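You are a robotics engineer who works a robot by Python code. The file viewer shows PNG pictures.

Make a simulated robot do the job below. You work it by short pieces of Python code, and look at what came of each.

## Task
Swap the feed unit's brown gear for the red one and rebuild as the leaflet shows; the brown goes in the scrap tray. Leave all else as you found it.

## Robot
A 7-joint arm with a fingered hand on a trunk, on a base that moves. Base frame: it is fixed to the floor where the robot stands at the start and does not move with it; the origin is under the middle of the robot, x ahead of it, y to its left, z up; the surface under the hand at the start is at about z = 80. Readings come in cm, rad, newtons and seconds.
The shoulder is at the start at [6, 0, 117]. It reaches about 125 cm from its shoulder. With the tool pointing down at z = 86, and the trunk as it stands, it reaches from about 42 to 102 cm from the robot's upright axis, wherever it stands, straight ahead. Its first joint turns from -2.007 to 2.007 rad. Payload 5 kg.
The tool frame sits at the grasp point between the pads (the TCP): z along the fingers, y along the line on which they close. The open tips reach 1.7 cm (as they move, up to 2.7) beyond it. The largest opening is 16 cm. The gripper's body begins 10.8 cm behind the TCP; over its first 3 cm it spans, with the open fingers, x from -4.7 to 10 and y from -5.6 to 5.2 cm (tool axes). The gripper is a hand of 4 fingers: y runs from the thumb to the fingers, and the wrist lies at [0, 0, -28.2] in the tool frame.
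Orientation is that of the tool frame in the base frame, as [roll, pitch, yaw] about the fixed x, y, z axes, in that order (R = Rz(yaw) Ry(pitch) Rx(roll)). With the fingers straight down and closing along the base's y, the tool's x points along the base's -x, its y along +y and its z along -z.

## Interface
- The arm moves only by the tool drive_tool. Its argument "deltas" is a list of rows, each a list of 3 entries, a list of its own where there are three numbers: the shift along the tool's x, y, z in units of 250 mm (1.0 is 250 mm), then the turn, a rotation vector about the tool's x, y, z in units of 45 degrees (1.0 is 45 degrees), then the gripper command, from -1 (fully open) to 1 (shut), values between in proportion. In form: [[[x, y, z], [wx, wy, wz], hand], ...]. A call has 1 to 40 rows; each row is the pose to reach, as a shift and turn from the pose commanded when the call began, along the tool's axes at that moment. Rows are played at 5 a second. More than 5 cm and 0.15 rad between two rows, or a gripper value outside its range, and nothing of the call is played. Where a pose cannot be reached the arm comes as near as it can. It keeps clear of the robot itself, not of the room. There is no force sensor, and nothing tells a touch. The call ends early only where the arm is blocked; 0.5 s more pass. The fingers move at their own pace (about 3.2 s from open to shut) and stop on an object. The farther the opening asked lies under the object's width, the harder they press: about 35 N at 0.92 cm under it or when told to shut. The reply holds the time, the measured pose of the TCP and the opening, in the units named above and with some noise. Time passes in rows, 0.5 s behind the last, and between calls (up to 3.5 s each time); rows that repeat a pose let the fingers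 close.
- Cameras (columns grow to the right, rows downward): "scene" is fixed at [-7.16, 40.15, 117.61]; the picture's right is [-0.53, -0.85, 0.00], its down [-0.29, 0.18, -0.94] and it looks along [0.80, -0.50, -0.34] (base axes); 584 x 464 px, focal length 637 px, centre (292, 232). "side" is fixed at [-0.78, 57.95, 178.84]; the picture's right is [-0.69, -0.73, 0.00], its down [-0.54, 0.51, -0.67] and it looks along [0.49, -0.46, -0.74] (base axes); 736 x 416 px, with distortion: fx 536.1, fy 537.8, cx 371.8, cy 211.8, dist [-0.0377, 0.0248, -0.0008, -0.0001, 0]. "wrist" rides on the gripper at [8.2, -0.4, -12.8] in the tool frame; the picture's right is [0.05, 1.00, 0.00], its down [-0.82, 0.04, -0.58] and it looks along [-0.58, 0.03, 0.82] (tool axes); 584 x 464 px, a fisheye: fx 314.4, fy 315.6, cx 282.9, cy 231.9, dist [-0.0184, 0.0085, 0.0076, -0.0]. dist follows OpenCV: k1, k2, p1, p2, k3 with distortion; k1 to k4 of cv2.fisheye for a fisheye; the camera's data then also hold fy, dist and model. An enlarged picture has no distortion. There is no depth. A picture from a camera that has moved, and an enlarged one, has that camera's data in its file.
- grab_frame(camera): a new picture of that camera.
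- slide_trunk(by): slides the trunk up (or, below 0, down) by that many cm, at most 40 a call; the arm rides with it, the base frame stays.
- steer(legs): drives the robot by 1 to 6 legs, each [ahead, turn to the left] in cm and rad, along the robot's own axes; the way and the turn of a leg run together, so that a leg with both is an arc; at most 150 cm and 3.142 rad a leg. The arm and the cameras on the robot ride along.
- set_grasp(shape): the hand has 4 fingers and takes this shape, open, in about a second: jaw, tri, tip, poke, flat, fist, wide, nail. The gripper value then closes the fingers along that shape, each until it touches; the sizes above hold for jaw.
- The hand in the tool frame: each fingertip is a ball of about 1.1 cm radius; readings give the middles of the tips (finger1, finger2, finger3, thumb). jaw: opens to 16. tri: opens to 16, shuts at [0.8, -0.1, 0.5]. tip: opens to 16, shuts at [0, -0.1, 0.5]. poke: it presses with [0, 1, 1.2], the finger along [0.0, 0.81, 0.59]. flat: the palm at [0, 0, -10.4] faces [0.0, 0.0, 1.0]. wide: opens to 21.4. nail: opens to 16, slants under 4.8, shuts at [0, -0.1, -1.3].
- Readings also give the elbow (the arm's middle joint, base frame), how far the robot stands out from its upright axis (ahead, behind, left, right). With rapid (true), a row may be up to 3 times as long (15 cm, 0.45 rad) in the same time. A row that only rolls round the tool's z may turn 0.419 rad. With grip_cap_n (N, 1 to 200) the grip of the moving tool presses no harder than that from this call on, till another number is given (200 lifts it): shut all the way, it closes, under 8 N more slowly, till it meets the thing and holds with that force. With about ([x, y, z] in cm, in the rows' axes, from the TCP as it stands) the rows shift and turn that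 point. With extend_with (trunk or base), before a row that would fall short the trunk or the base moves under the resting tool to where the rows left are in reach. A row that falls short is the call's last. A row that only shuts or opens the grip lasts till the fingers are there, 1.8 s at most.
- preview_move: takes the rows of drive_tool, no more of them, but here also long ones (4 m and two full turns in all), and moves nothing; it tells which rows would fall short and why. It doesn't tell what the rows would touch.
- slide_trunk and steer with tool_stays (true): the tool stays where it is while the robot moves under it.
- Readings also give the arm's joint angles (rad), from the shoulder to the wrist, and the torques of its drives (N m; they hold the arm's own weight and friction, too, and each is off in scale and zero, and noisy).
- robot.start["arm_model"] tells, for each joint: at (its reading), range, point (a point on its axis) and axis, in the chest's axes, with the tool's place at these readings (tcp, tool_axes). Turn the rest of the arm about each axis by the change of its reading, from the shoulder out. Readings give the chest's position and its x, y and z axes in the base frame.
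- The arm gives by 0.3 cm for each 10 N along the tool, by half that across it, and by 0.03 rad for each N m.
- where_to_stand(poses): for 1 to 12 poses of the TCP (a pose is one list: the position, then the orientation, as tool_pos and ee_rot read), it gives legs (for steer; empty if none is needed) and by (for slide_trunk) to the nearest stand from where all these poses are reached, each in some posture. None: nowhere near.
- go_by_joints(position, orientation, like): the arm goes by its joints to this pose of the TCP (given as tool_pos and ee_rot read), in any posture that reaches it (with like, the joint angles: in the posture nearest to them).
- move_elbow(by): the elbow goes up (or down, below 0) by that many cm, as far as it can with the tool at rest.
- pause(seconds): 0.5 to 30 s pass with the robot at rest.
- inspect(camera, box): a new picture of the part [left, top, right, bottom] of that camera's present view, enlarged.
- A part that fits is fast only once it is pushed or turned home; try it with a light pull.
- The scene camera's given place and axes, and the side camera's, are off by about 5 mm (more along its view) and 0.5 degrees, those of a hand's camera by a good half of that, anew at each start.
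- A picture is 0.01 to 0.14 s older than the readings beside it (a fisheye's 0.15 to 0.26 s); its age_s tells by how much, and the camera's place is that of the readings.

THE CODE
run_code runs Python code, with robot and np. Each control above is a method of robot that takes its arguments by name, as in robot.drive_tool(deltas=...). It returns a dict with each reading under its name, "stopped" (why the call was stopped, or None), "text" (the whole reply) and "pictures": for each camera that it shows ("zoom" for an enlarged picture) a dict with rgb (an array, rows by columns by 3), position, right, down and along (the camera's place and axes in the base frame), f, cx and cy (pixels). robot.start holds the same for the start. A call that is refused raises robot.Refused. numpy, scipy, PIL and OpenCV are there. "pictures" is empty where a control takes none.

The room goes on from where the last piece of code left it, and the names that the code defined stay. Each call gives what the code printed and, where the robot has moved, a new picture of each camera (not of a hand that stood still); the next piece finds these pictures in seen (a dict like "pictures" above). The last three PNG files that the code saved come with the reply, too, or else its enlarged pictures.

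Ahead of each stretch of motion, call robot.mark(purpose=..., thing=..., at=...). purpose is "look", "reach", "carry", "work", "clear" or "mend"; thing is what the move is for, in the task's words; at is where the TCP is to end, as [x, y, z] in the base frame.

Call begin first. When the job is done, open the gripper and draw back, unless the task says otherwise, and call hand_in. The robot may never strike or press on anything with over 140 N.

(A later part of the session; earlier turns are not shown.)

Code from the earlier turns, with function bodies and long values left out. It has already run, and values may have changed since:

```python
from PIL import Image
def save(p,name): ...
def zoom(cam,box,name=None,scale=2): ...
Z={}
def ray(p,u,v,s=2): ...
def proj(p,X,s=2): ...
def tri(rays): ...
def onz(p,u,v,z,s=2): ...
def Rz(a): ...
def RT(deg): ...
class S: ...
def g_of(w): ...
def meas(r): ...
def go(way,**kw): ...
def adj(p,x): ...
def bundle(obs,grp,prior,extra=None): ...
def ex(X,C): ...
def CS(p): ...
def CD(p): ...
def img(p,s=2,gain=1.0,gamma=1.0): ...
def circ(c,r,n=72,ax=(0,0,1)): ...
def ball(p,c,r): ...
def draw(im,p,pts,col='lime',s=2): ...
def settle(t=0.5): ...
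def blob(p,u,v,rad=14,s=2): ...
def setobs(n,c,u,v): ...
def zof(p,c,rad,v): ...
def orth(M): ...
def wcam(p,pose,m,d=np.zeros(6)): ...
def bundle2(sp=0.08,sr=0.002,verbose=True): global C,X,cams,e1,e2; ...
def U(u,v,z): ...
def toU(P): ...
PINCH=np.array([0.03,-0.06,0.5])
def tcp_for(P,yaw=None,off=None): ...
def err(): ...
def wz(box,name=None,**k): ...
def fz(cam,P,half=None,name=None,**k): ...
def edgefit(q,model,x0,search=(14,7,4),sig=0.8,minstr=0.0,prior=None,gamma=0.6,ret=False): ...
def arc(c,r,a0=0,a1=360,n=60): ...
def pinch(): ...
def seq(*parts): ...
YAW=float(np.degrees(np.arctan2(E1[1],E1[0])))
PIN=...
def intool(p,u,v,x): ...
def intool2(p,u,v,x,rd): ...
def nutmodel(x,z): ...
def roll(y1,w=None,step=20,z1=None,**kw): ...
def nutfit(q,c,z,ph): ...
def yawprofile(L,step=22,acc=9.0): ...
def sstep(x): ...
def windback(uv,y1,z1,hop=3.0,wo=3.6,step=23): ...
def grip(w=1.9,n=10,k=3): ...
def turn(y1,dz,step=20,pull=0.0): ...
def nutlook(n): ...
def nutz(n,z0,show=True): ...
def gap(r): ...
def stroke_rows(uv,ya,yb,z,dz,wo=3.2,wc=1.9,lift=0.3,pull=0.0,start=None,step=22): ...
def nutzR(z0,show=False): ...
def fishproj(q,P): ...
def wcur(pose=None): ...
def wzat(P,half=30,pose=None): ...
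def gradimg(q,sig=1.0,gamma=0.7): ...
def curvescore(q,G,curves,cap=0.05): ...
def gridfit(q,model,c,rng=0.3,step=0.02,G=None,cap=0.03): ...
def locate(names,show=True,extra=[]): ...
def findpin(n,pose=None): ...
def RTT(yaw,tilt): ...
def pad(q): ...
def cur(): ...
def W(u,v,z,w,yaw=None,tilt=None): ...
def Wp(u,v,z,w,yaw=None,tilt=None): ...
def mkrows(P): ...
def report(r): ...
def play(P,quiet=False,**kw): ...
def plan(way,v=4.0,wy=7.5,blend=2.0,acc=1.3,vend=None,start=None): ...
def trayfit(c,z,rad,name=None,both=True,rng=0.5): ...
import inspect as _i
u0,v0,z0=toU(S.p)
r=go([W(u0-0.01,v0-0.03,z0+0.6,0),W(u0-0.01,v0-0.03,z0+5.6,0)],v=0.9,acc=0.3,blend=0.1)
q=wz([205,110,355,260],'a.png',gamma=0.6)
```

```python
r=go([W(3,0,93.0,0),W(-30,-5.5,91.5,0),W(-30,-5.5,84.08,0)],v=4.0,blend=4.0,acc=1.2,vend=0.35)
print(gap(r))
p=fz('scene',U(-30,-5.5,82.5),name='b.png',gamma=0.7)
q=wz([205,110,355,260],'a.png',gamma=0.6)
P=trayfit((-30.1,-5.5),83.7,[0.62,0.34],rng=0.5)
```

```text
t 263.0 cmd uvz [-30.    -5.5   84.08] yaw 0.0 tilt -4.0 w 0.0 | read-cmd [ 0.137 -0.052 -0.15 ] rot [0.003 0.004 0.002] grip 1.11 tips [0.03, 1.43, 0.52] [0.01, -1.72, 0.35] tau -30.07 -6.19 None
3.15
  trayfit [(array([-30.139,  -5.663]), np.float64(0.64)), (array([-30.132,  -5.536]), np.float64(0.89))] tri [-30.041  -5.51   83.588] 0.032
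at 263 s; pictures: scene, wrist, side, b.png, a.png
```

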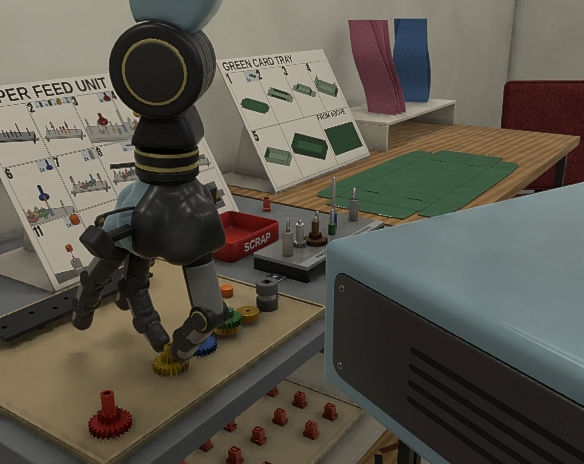

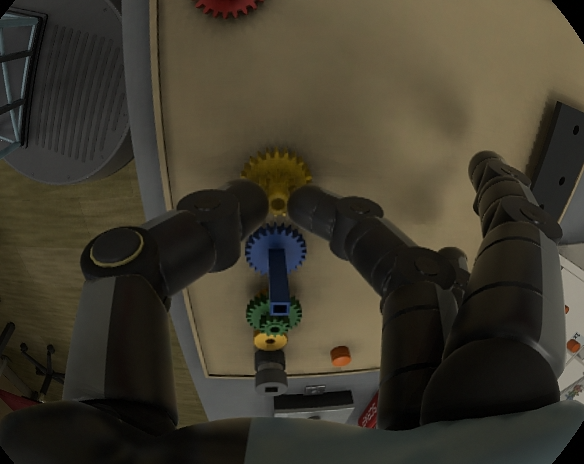

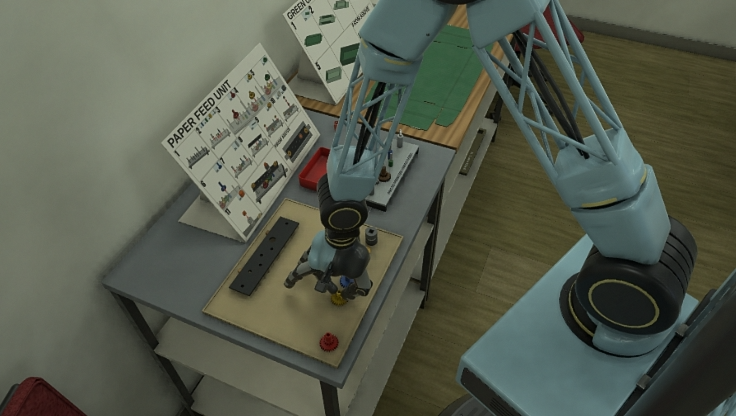

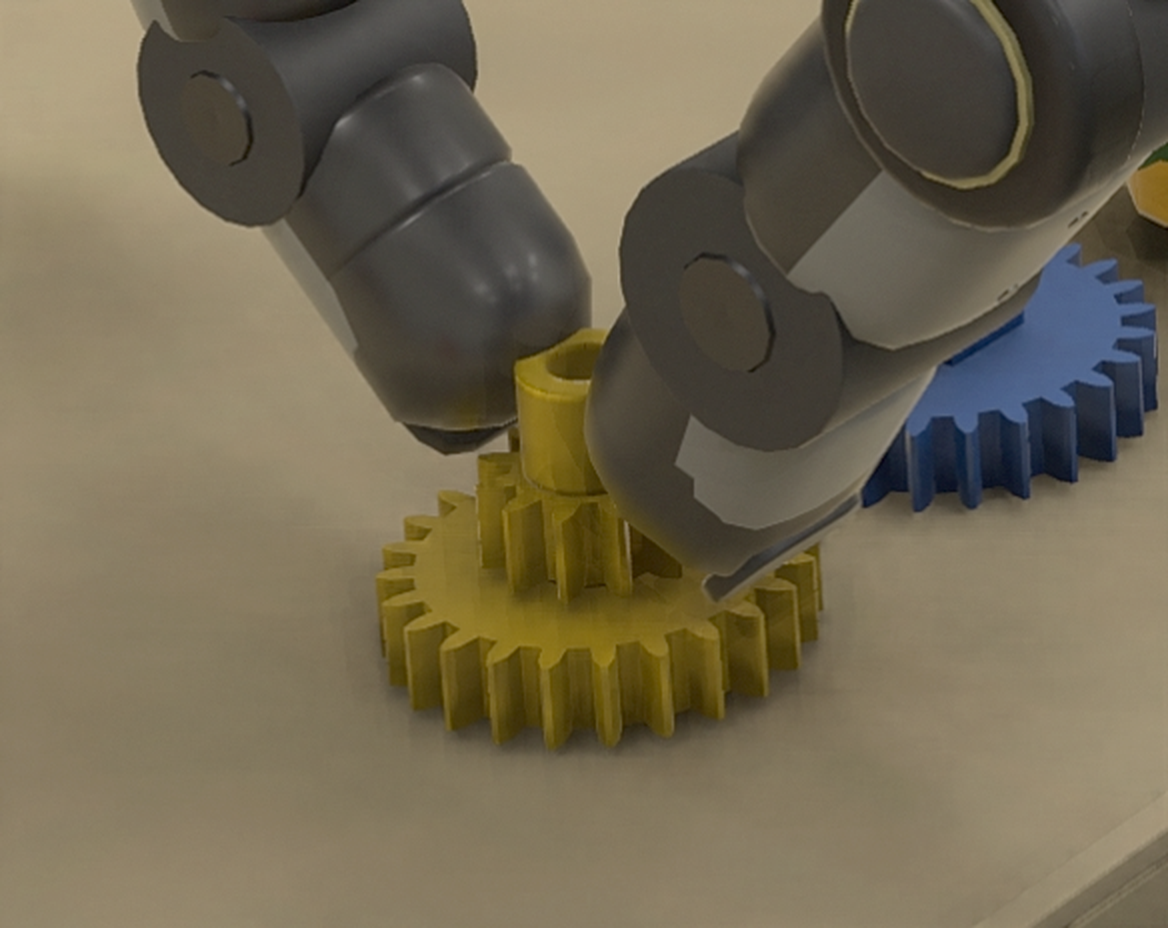

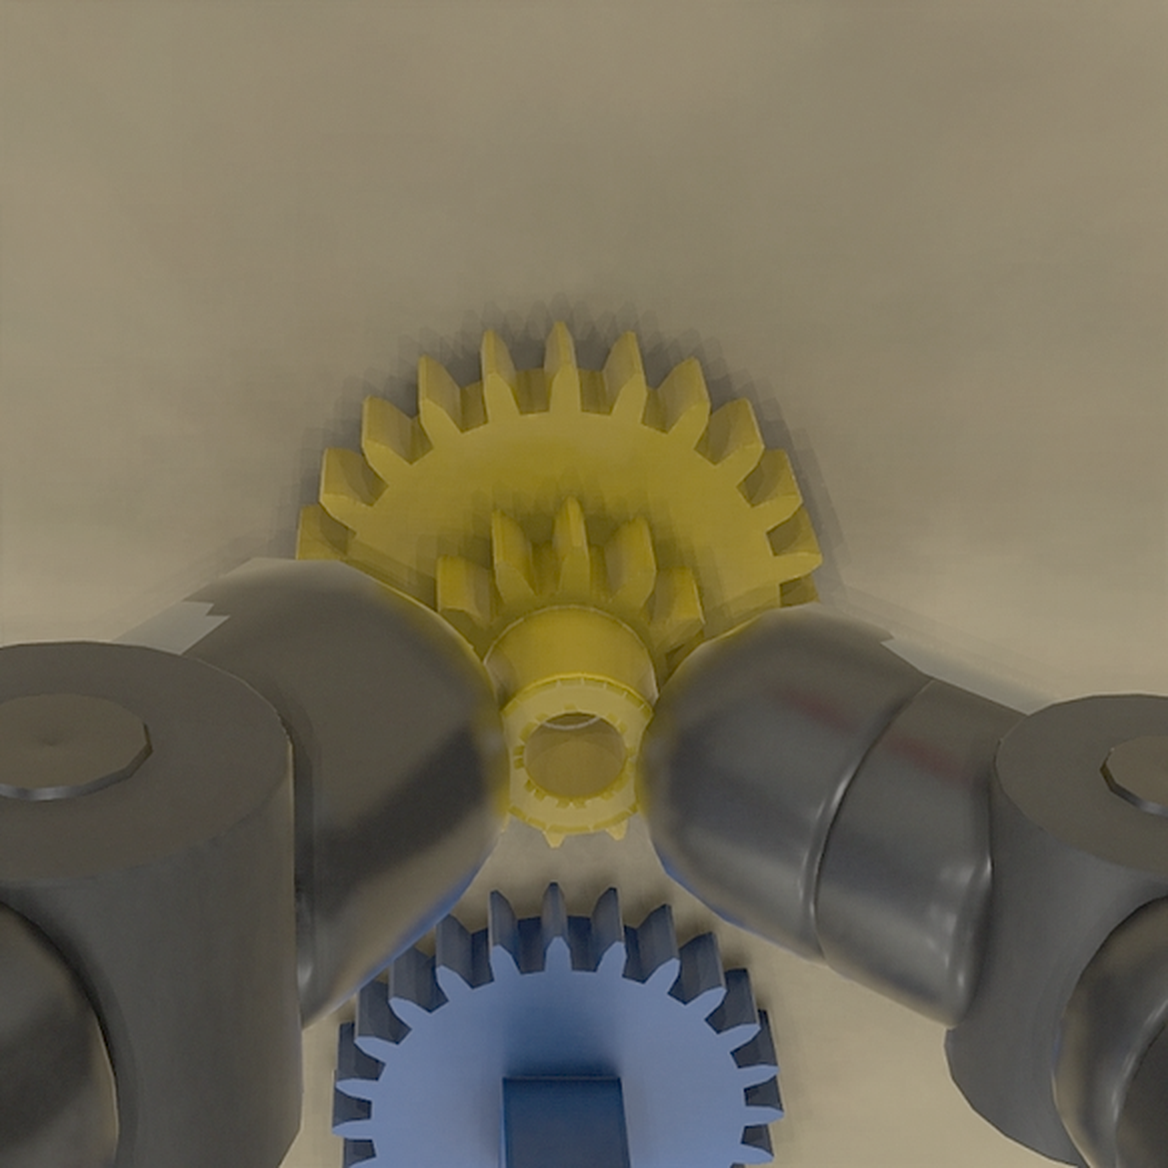

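```python
YELPUT=cur(); Z['yelput']=q
robot.mark(purpose='clear',thing='yellow gear',at=[float(a) for a in U(-30,-5.5,90)])
r=play([W(-30,-5.5,84.05,1.2),W(-30,-5.5,84.05,2.2),W(-30,-5.5,84.1,2.6)],quiet=True)
ub,vb=PIN['brown'][:2]
robot.mark(purpose='reach',thing='brown gear',at=[float(a) for a in U(ub,vb,86.3)])
r=go([W(-30,-5.5,91.5,2.6),Wp(ub+0.15,vb,93.0,2.8),Wp(ub+0.15,vb,86.35,2.6)],v=4.0,blend=3.0,acc=1.0,vend=0.5)
settle()
locate(['white','brown','yellow','green'])
q=wz([205,110,355,260],'a.png',gamma=0.6)
p=fz('scene',U(6.5,-0.6,85.5),name='b.png',gamma=0.7)
```

```text
t 268.6 cmd uvz [ 6.633 -0.595 86.35 ] yaw 0.0 tilt -4.0 w 2.6 | read-cmd [ 0.05   0.037 -0.03 ] rot [ 0.003  0.    -0.002] grip 2.54 tips [0.04, 2.41, 0.75] [0.0, -2.55, 0.39] tau -36.96 -12.47 None
t 269.1 cmd uvz [ 6.633 -0.595 86.35 ] yaw 0.0 tilt -4.0 w 2.6 | read-cmd [ 0.045  0.05  -0.04 ] rot [0.004 0.004 0.001] grip 2.54 tips [0.04, 2.41, 0.75] [0.0, -2.55, 0.39] tau -36.19 -9.99 None
locate [('white', np.float64(0.9), 0.008), ('brown', np.float64(0.98), 0.01), ('yellow', np.float64(0.98), 0.006), ('green', np.float64(1.0), 0.005)]
  true tcp [ 6.618 -0.591 86.214] true-cmd (uvz) [-0.015  0.004 -0.136] pinch [ 6.586 -0.617 85.712] rot [ 0.031 -0.06   0.001]
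at 269 s; pictures: scene, wrist, side, pins.png, a.png, b.png
```

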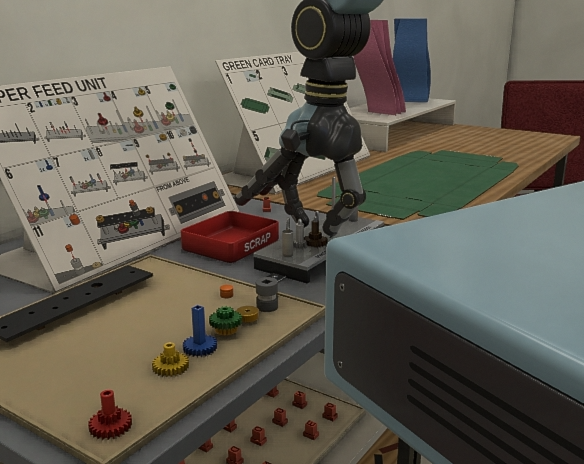

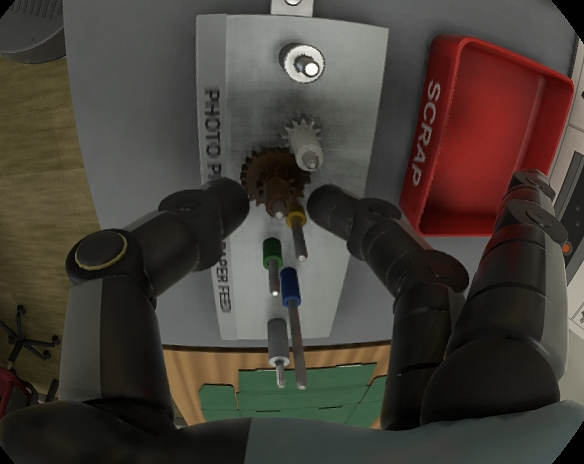

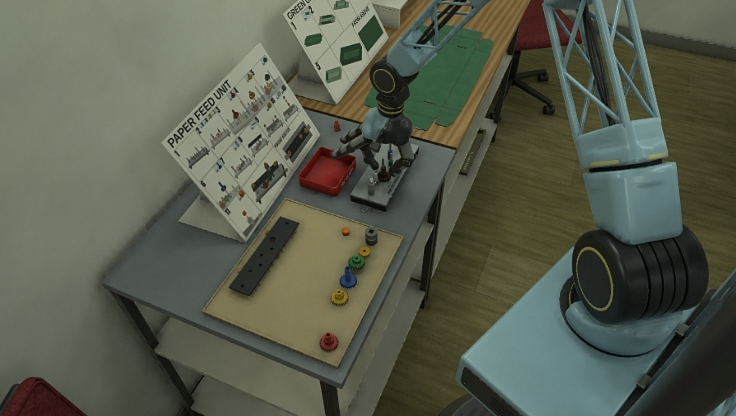

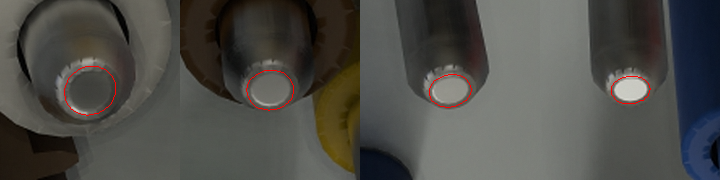

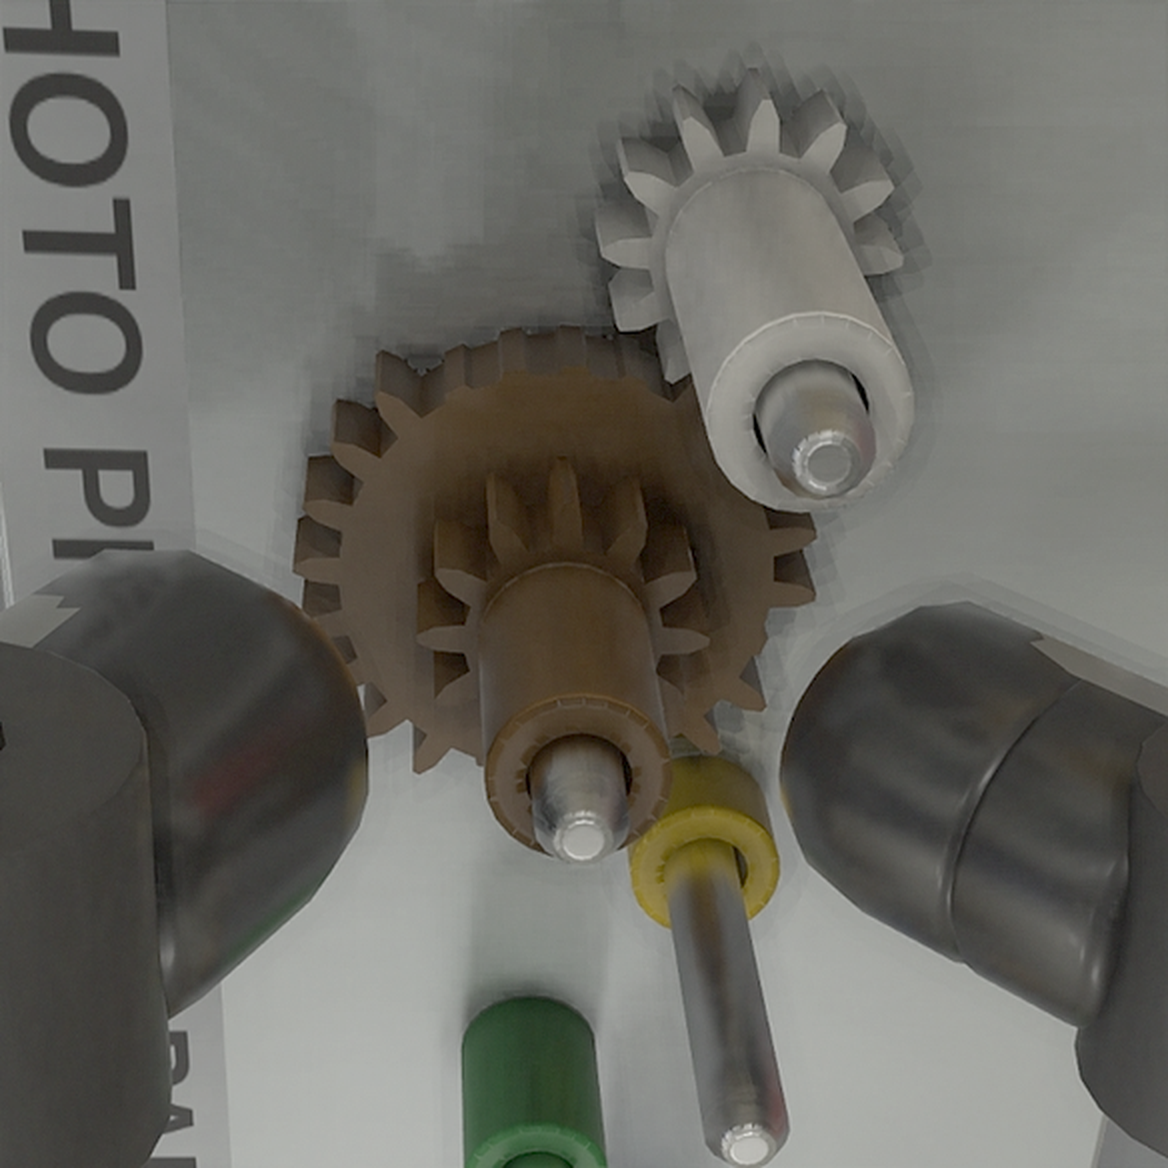

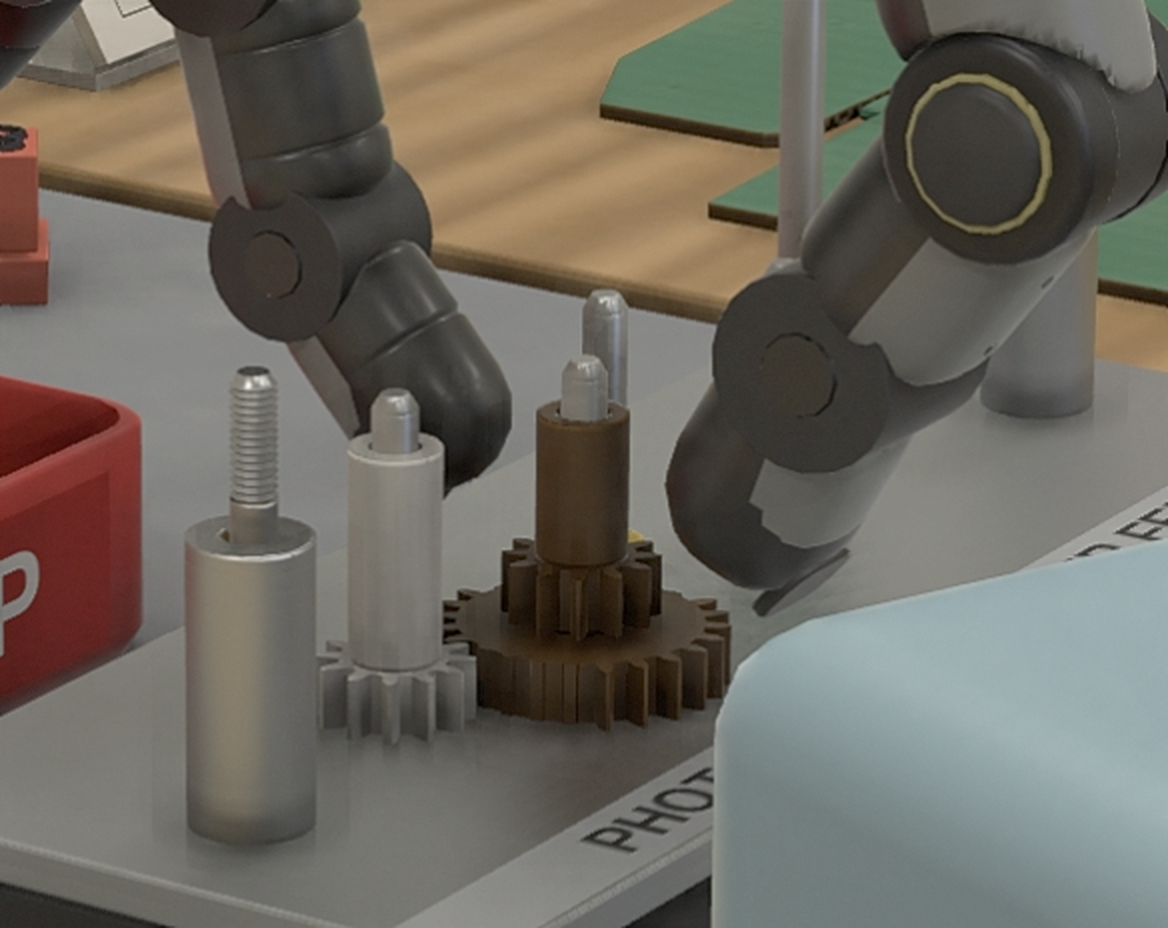

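```python
ps=fz('scene',U(6.5,13.5,83),half=70,name='a.png',gamma=0.8)
pd=fz('side',U(6.5,13.5,83),half=70,name='b.png',gamma=0.8)
Z['whitephase']=q
print(S.last['fingertips'])
```

```text
[[3.03, 12.2, -1.31], [0.04, 2.41, 0.75], [-2.99, 12.36, -1.46], [0.0, -2.55, 0.39]]
at 269 s; pictures: a.png, b.png
```

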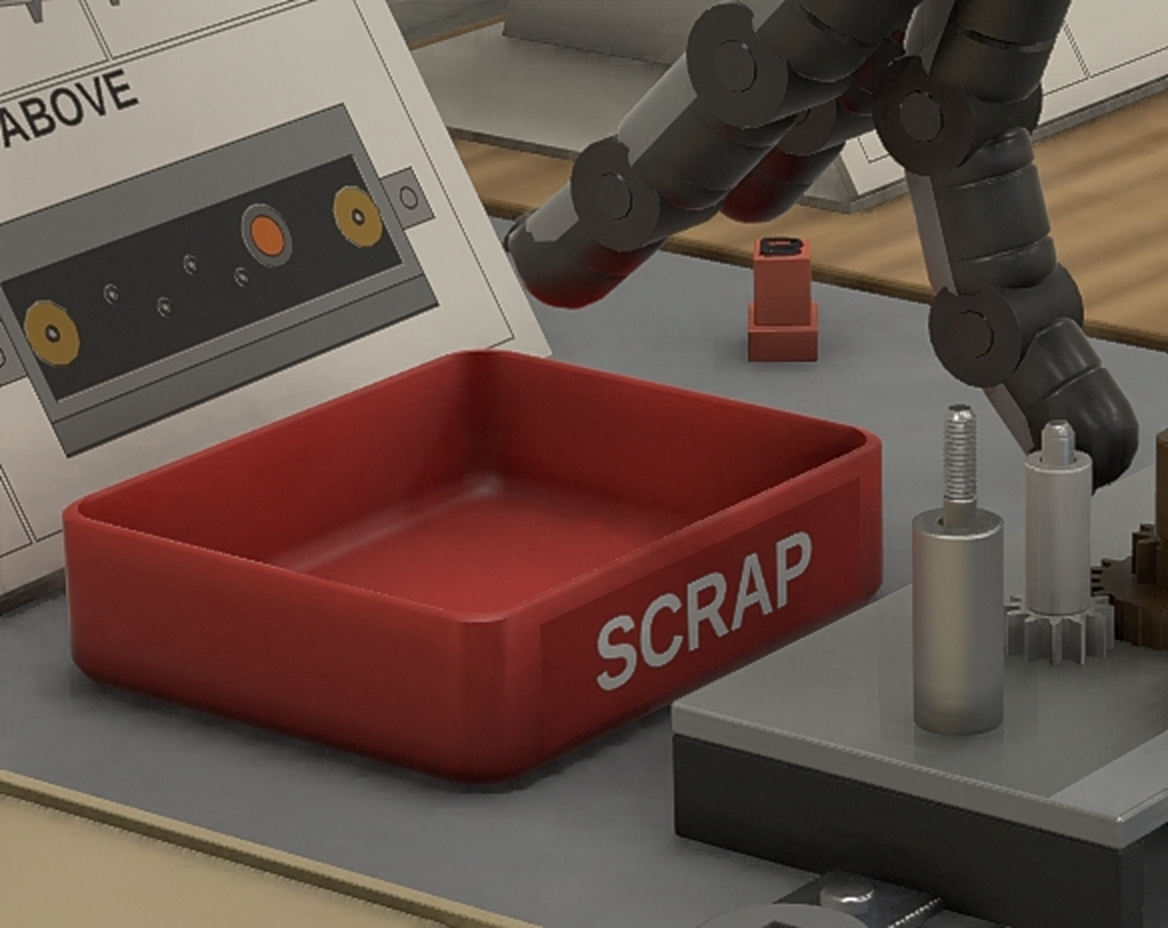

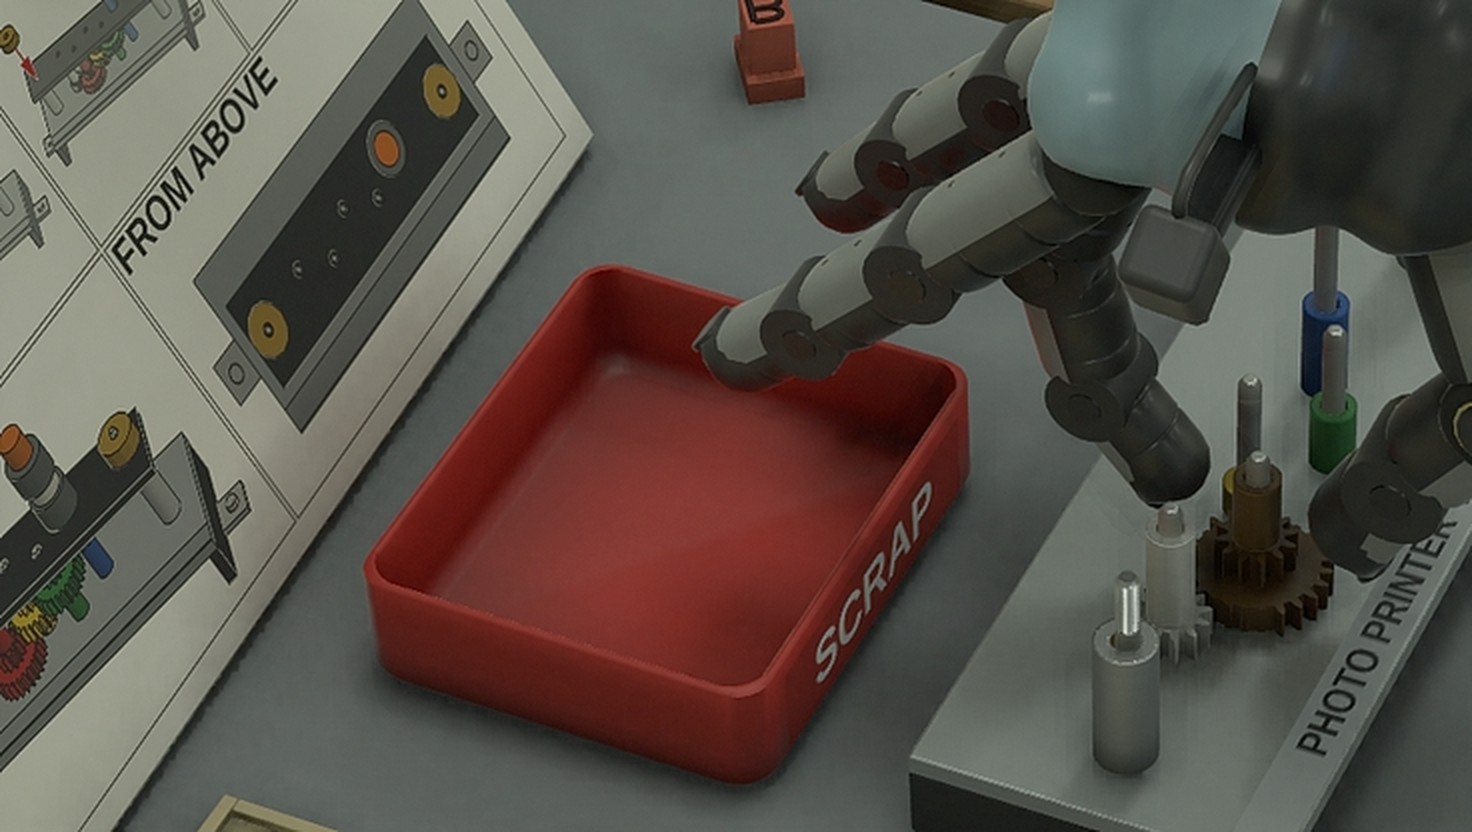

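```python
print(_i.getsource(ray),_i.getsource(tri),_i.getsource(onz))
pairs={'nl':((482,621),(757,692)),'fl':((68,512),(368,570)),'fr':((478,350),(600,266)),'nr':((878,437),(965,374)),'leaf':((552,354),(594,133)),'floorfr':((482,484),(612,369))}
for k,(a,b) in pairs.items():
    P,e=tri([ray(ps,*a),ray(pd,*b)]);print(k,toU(P),e)
```

```text
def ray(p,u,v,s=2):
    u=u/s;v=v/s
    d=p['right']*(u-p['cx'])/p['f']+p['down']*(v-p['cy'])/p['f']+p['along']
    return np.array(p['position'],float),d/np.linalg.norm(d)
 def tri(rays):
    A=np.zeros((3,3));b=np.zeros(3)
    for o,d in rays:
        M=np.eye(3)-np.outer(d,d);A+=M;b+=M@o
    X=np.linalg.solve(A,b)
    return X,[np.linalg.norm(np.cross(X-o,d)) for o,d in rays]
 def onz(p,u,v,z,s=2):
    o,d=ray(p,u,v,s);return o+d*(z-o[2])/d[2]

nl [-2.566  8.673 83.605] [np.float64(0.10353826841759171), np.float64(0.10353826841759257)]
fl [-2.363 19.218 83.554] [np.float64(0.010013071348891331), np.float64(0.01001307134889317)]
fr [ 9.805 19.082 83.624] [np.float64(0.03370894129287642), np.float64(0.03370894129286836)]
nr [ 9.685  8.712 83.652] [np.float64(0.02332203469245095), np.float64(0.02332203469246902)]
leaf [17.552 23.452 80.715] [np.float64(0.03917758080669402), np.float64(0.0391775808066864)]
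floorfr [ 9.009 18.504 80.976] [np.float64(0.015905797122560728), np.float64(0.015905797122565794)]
at 269 s; pictures: none, as the robot has not moved
```

```python
u0,v0,z0=toU(S.p);u1=u0-0.13
r=play([W(u0-0.09,v0,z0,2.2),W(u1,v0,z0,1.6),W(u1,v0,z0,0.8),W(u1,v0,z0,0.0),W(u1,v0,z0,0.0)],grip_cap_n=10)
print(gap(r))
locate(['white','brown','yellow','green'],show=False)
BROWNGRIP=(cur(),S.true);Z['browngrip']=wz([205,110,355,260])
e=toU(S.true[0]+S.true[1]@PINCH)[:2]-np.array(PIN['brown'][:2]);print(e)
assert 2.9<gap(r)<3.35 and np.abs(e).max()<0.12
robot.mark(purpose='carry',thing='brown gear',at=[float(a) for a in U(2.4,13.8,84.5)])
r=go([W(u1-e[0],v0-e[1],z0+0.6,0),W(u1-e[0],v0-e[1],z0+6.3,0)],v=1.1,acc=0.3,blend=0.1,vend=0.8)
print(gap(r))
q=wz([205,110,355,260],'a.png',gamma=0.6); Z['brownheld']=q
p=fz('scene',U(6.5,-0.6,87.5),name='b.png',gamma=0.7)
```

```text
t 271.6 cmd uvz [ 6.503 -0.595 86.35 ] yaw 0.0 tilt -4.0 w 0.0 | read-cmd [ 0.115  0.163 -0.08 ] rot [ 0.004  0.001 -0.002] grip 0.85 tips [-0.01, 1.23, 0.58] [0.06, -1.7, 0.36] tau -36.59 -10.43 None
2.9299999999999997
locate [('white', np.float64(0.89), 0.012), ('brown', np.float64(1.0), 0.007), ('yellow', np.float64(1.0), 0.008), ('green', np.float64(1.0), 0.005)]
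  true tcp [ 6.585 -0.499 86.206] true-cmd (uvz) [ 0.082  0.096 -0.144] pinch [ 6.554 -0.524 85.704] rot [ 0.031 -0.063 -0.   ]
[0.1   0.096]
t 273.7 cmd uvz [ 6.403 -0.691 92.65 ] yaw 0.0 tilt -4.0 w 0.0 | read-cmd [0.005 0.1   0.13 ] rot [0.002 0.005 0.001] grip 0.82 tips [0.04, 1.28, 0.61] [0.0, -1.68, 0.32] tau -35.06 -11.46 None
2.96
at 274 s; pictures: scene, wrist, side, a.png, b.png
```

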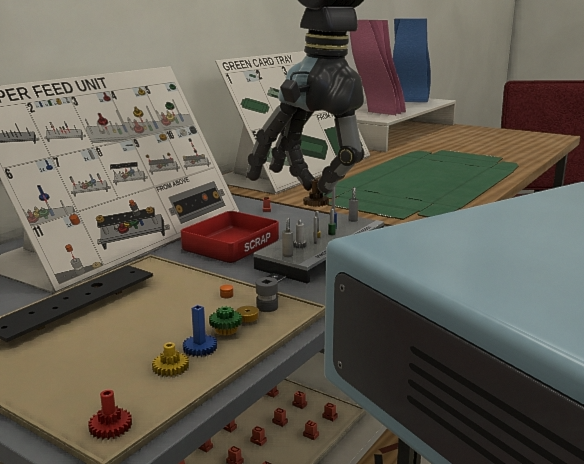

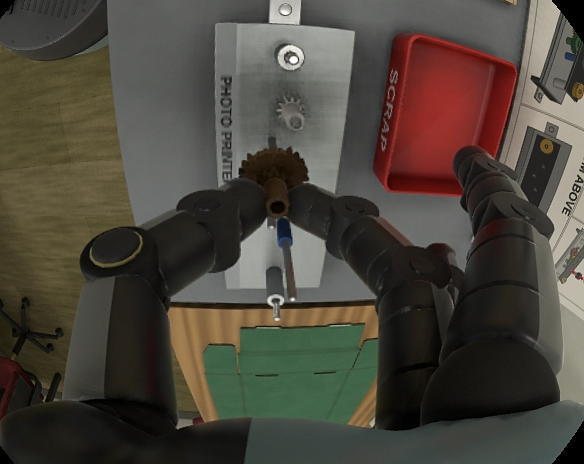

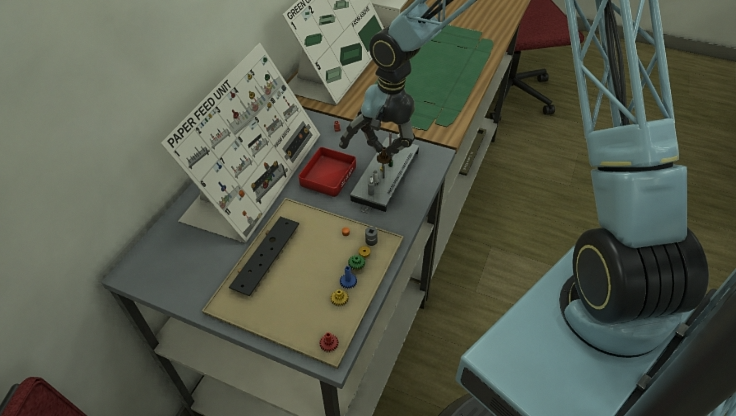

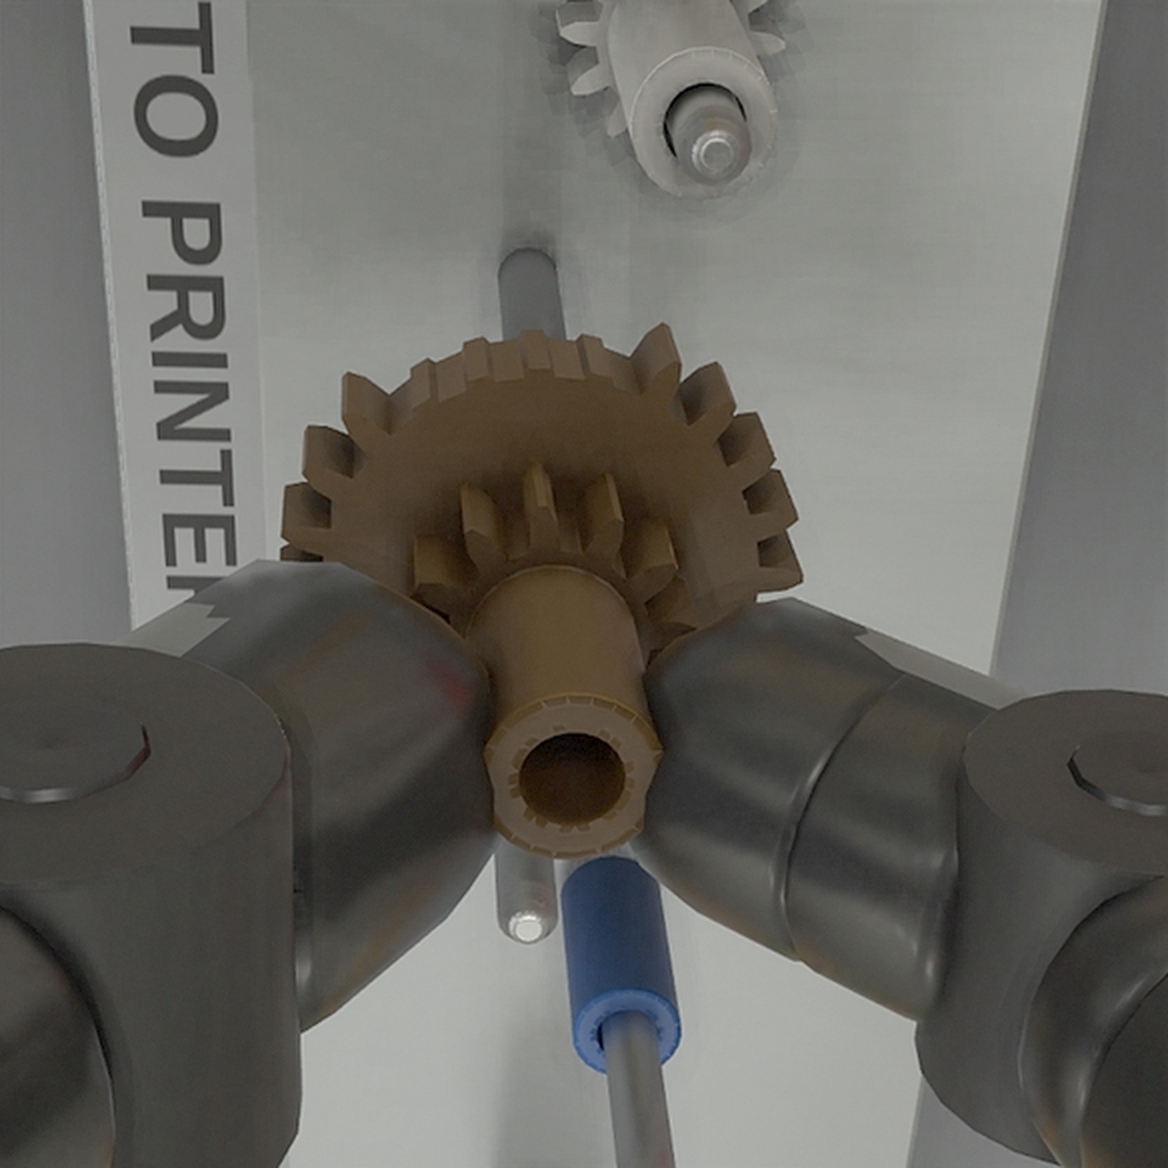

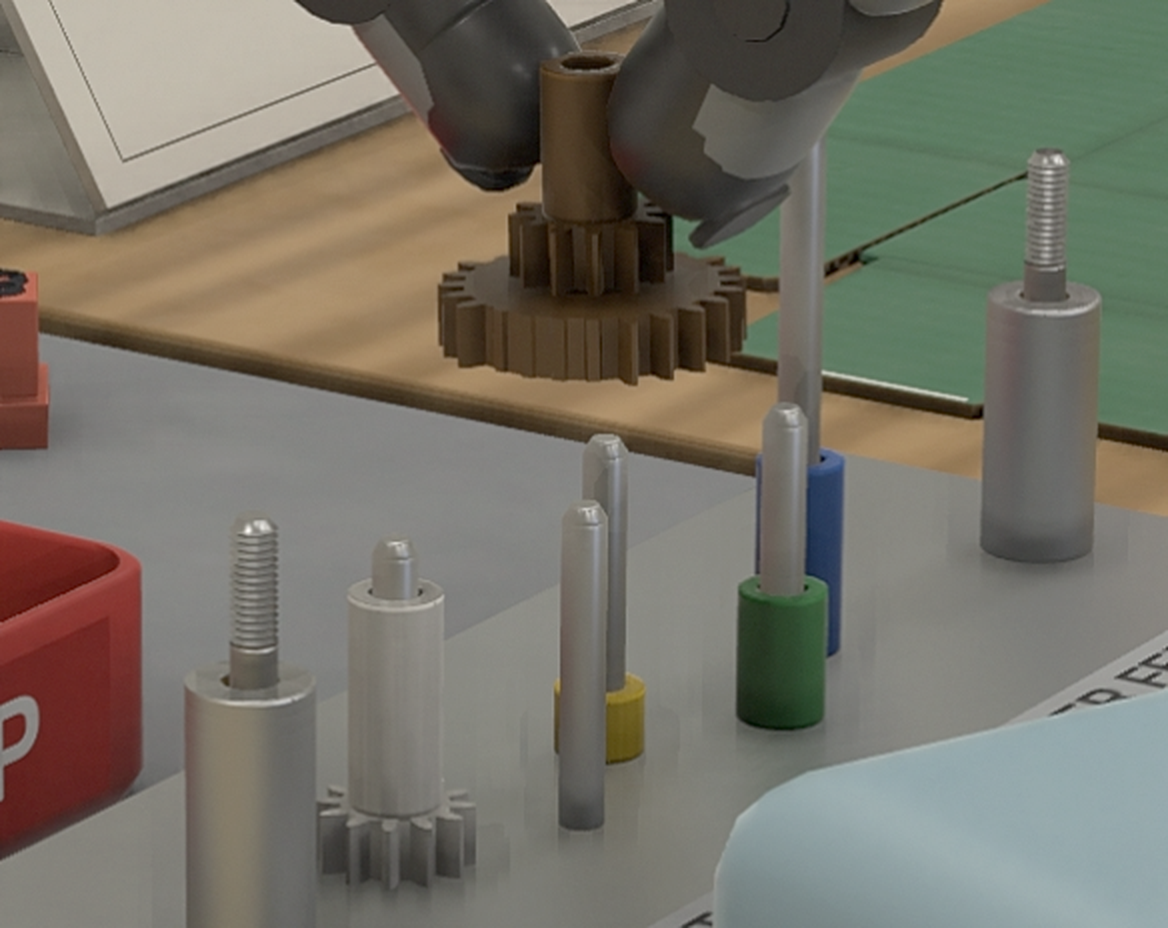

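```python
TILT=-6.0
YS=YAW+72
r=go([W(4.6,6,93.0,0,YAW+32,-5),W(2.4,13.7,91.0,0,YS),W(2.4,13.7,84.55,0,YS)],v=3.0,wy=8.0,blend=3.0,acc=1.0,vend=0.35)
print(gap(r),r['fingertips'])
ps=fz('scene',U(2.4,13.5,84),half=70,name='a.png',gamma=0.8)
pd=fz('side',U(2.4,13.5,84),half=70,name='b.png',gamma=0.8)
q=wz([205,110,355,260],'c.png',gamma=0.6)
```

```text
t 277.2 cmd uvz [ 2.4  13.7  84.55] yaw 72.0 tilt -6.0 w 0.0 | read-cmd [-0.031 -0.123 -0.07 ] rot [-0.001 -0.    -0.001] grip 0.82 tips [0.04, 1.28, 0.61] [0.0, -1.68, 0.32] tau -43.19 -10.6 None
2.96 [[2.99, 9.55, 0.5], [0.04, 1.28, 0.61], [-2.97, 9.48, 0.51], [0.0, -1.68, 0.32]]
at 277 s; pictures: scene, wrist, side, a.png, b.png, c.png
```

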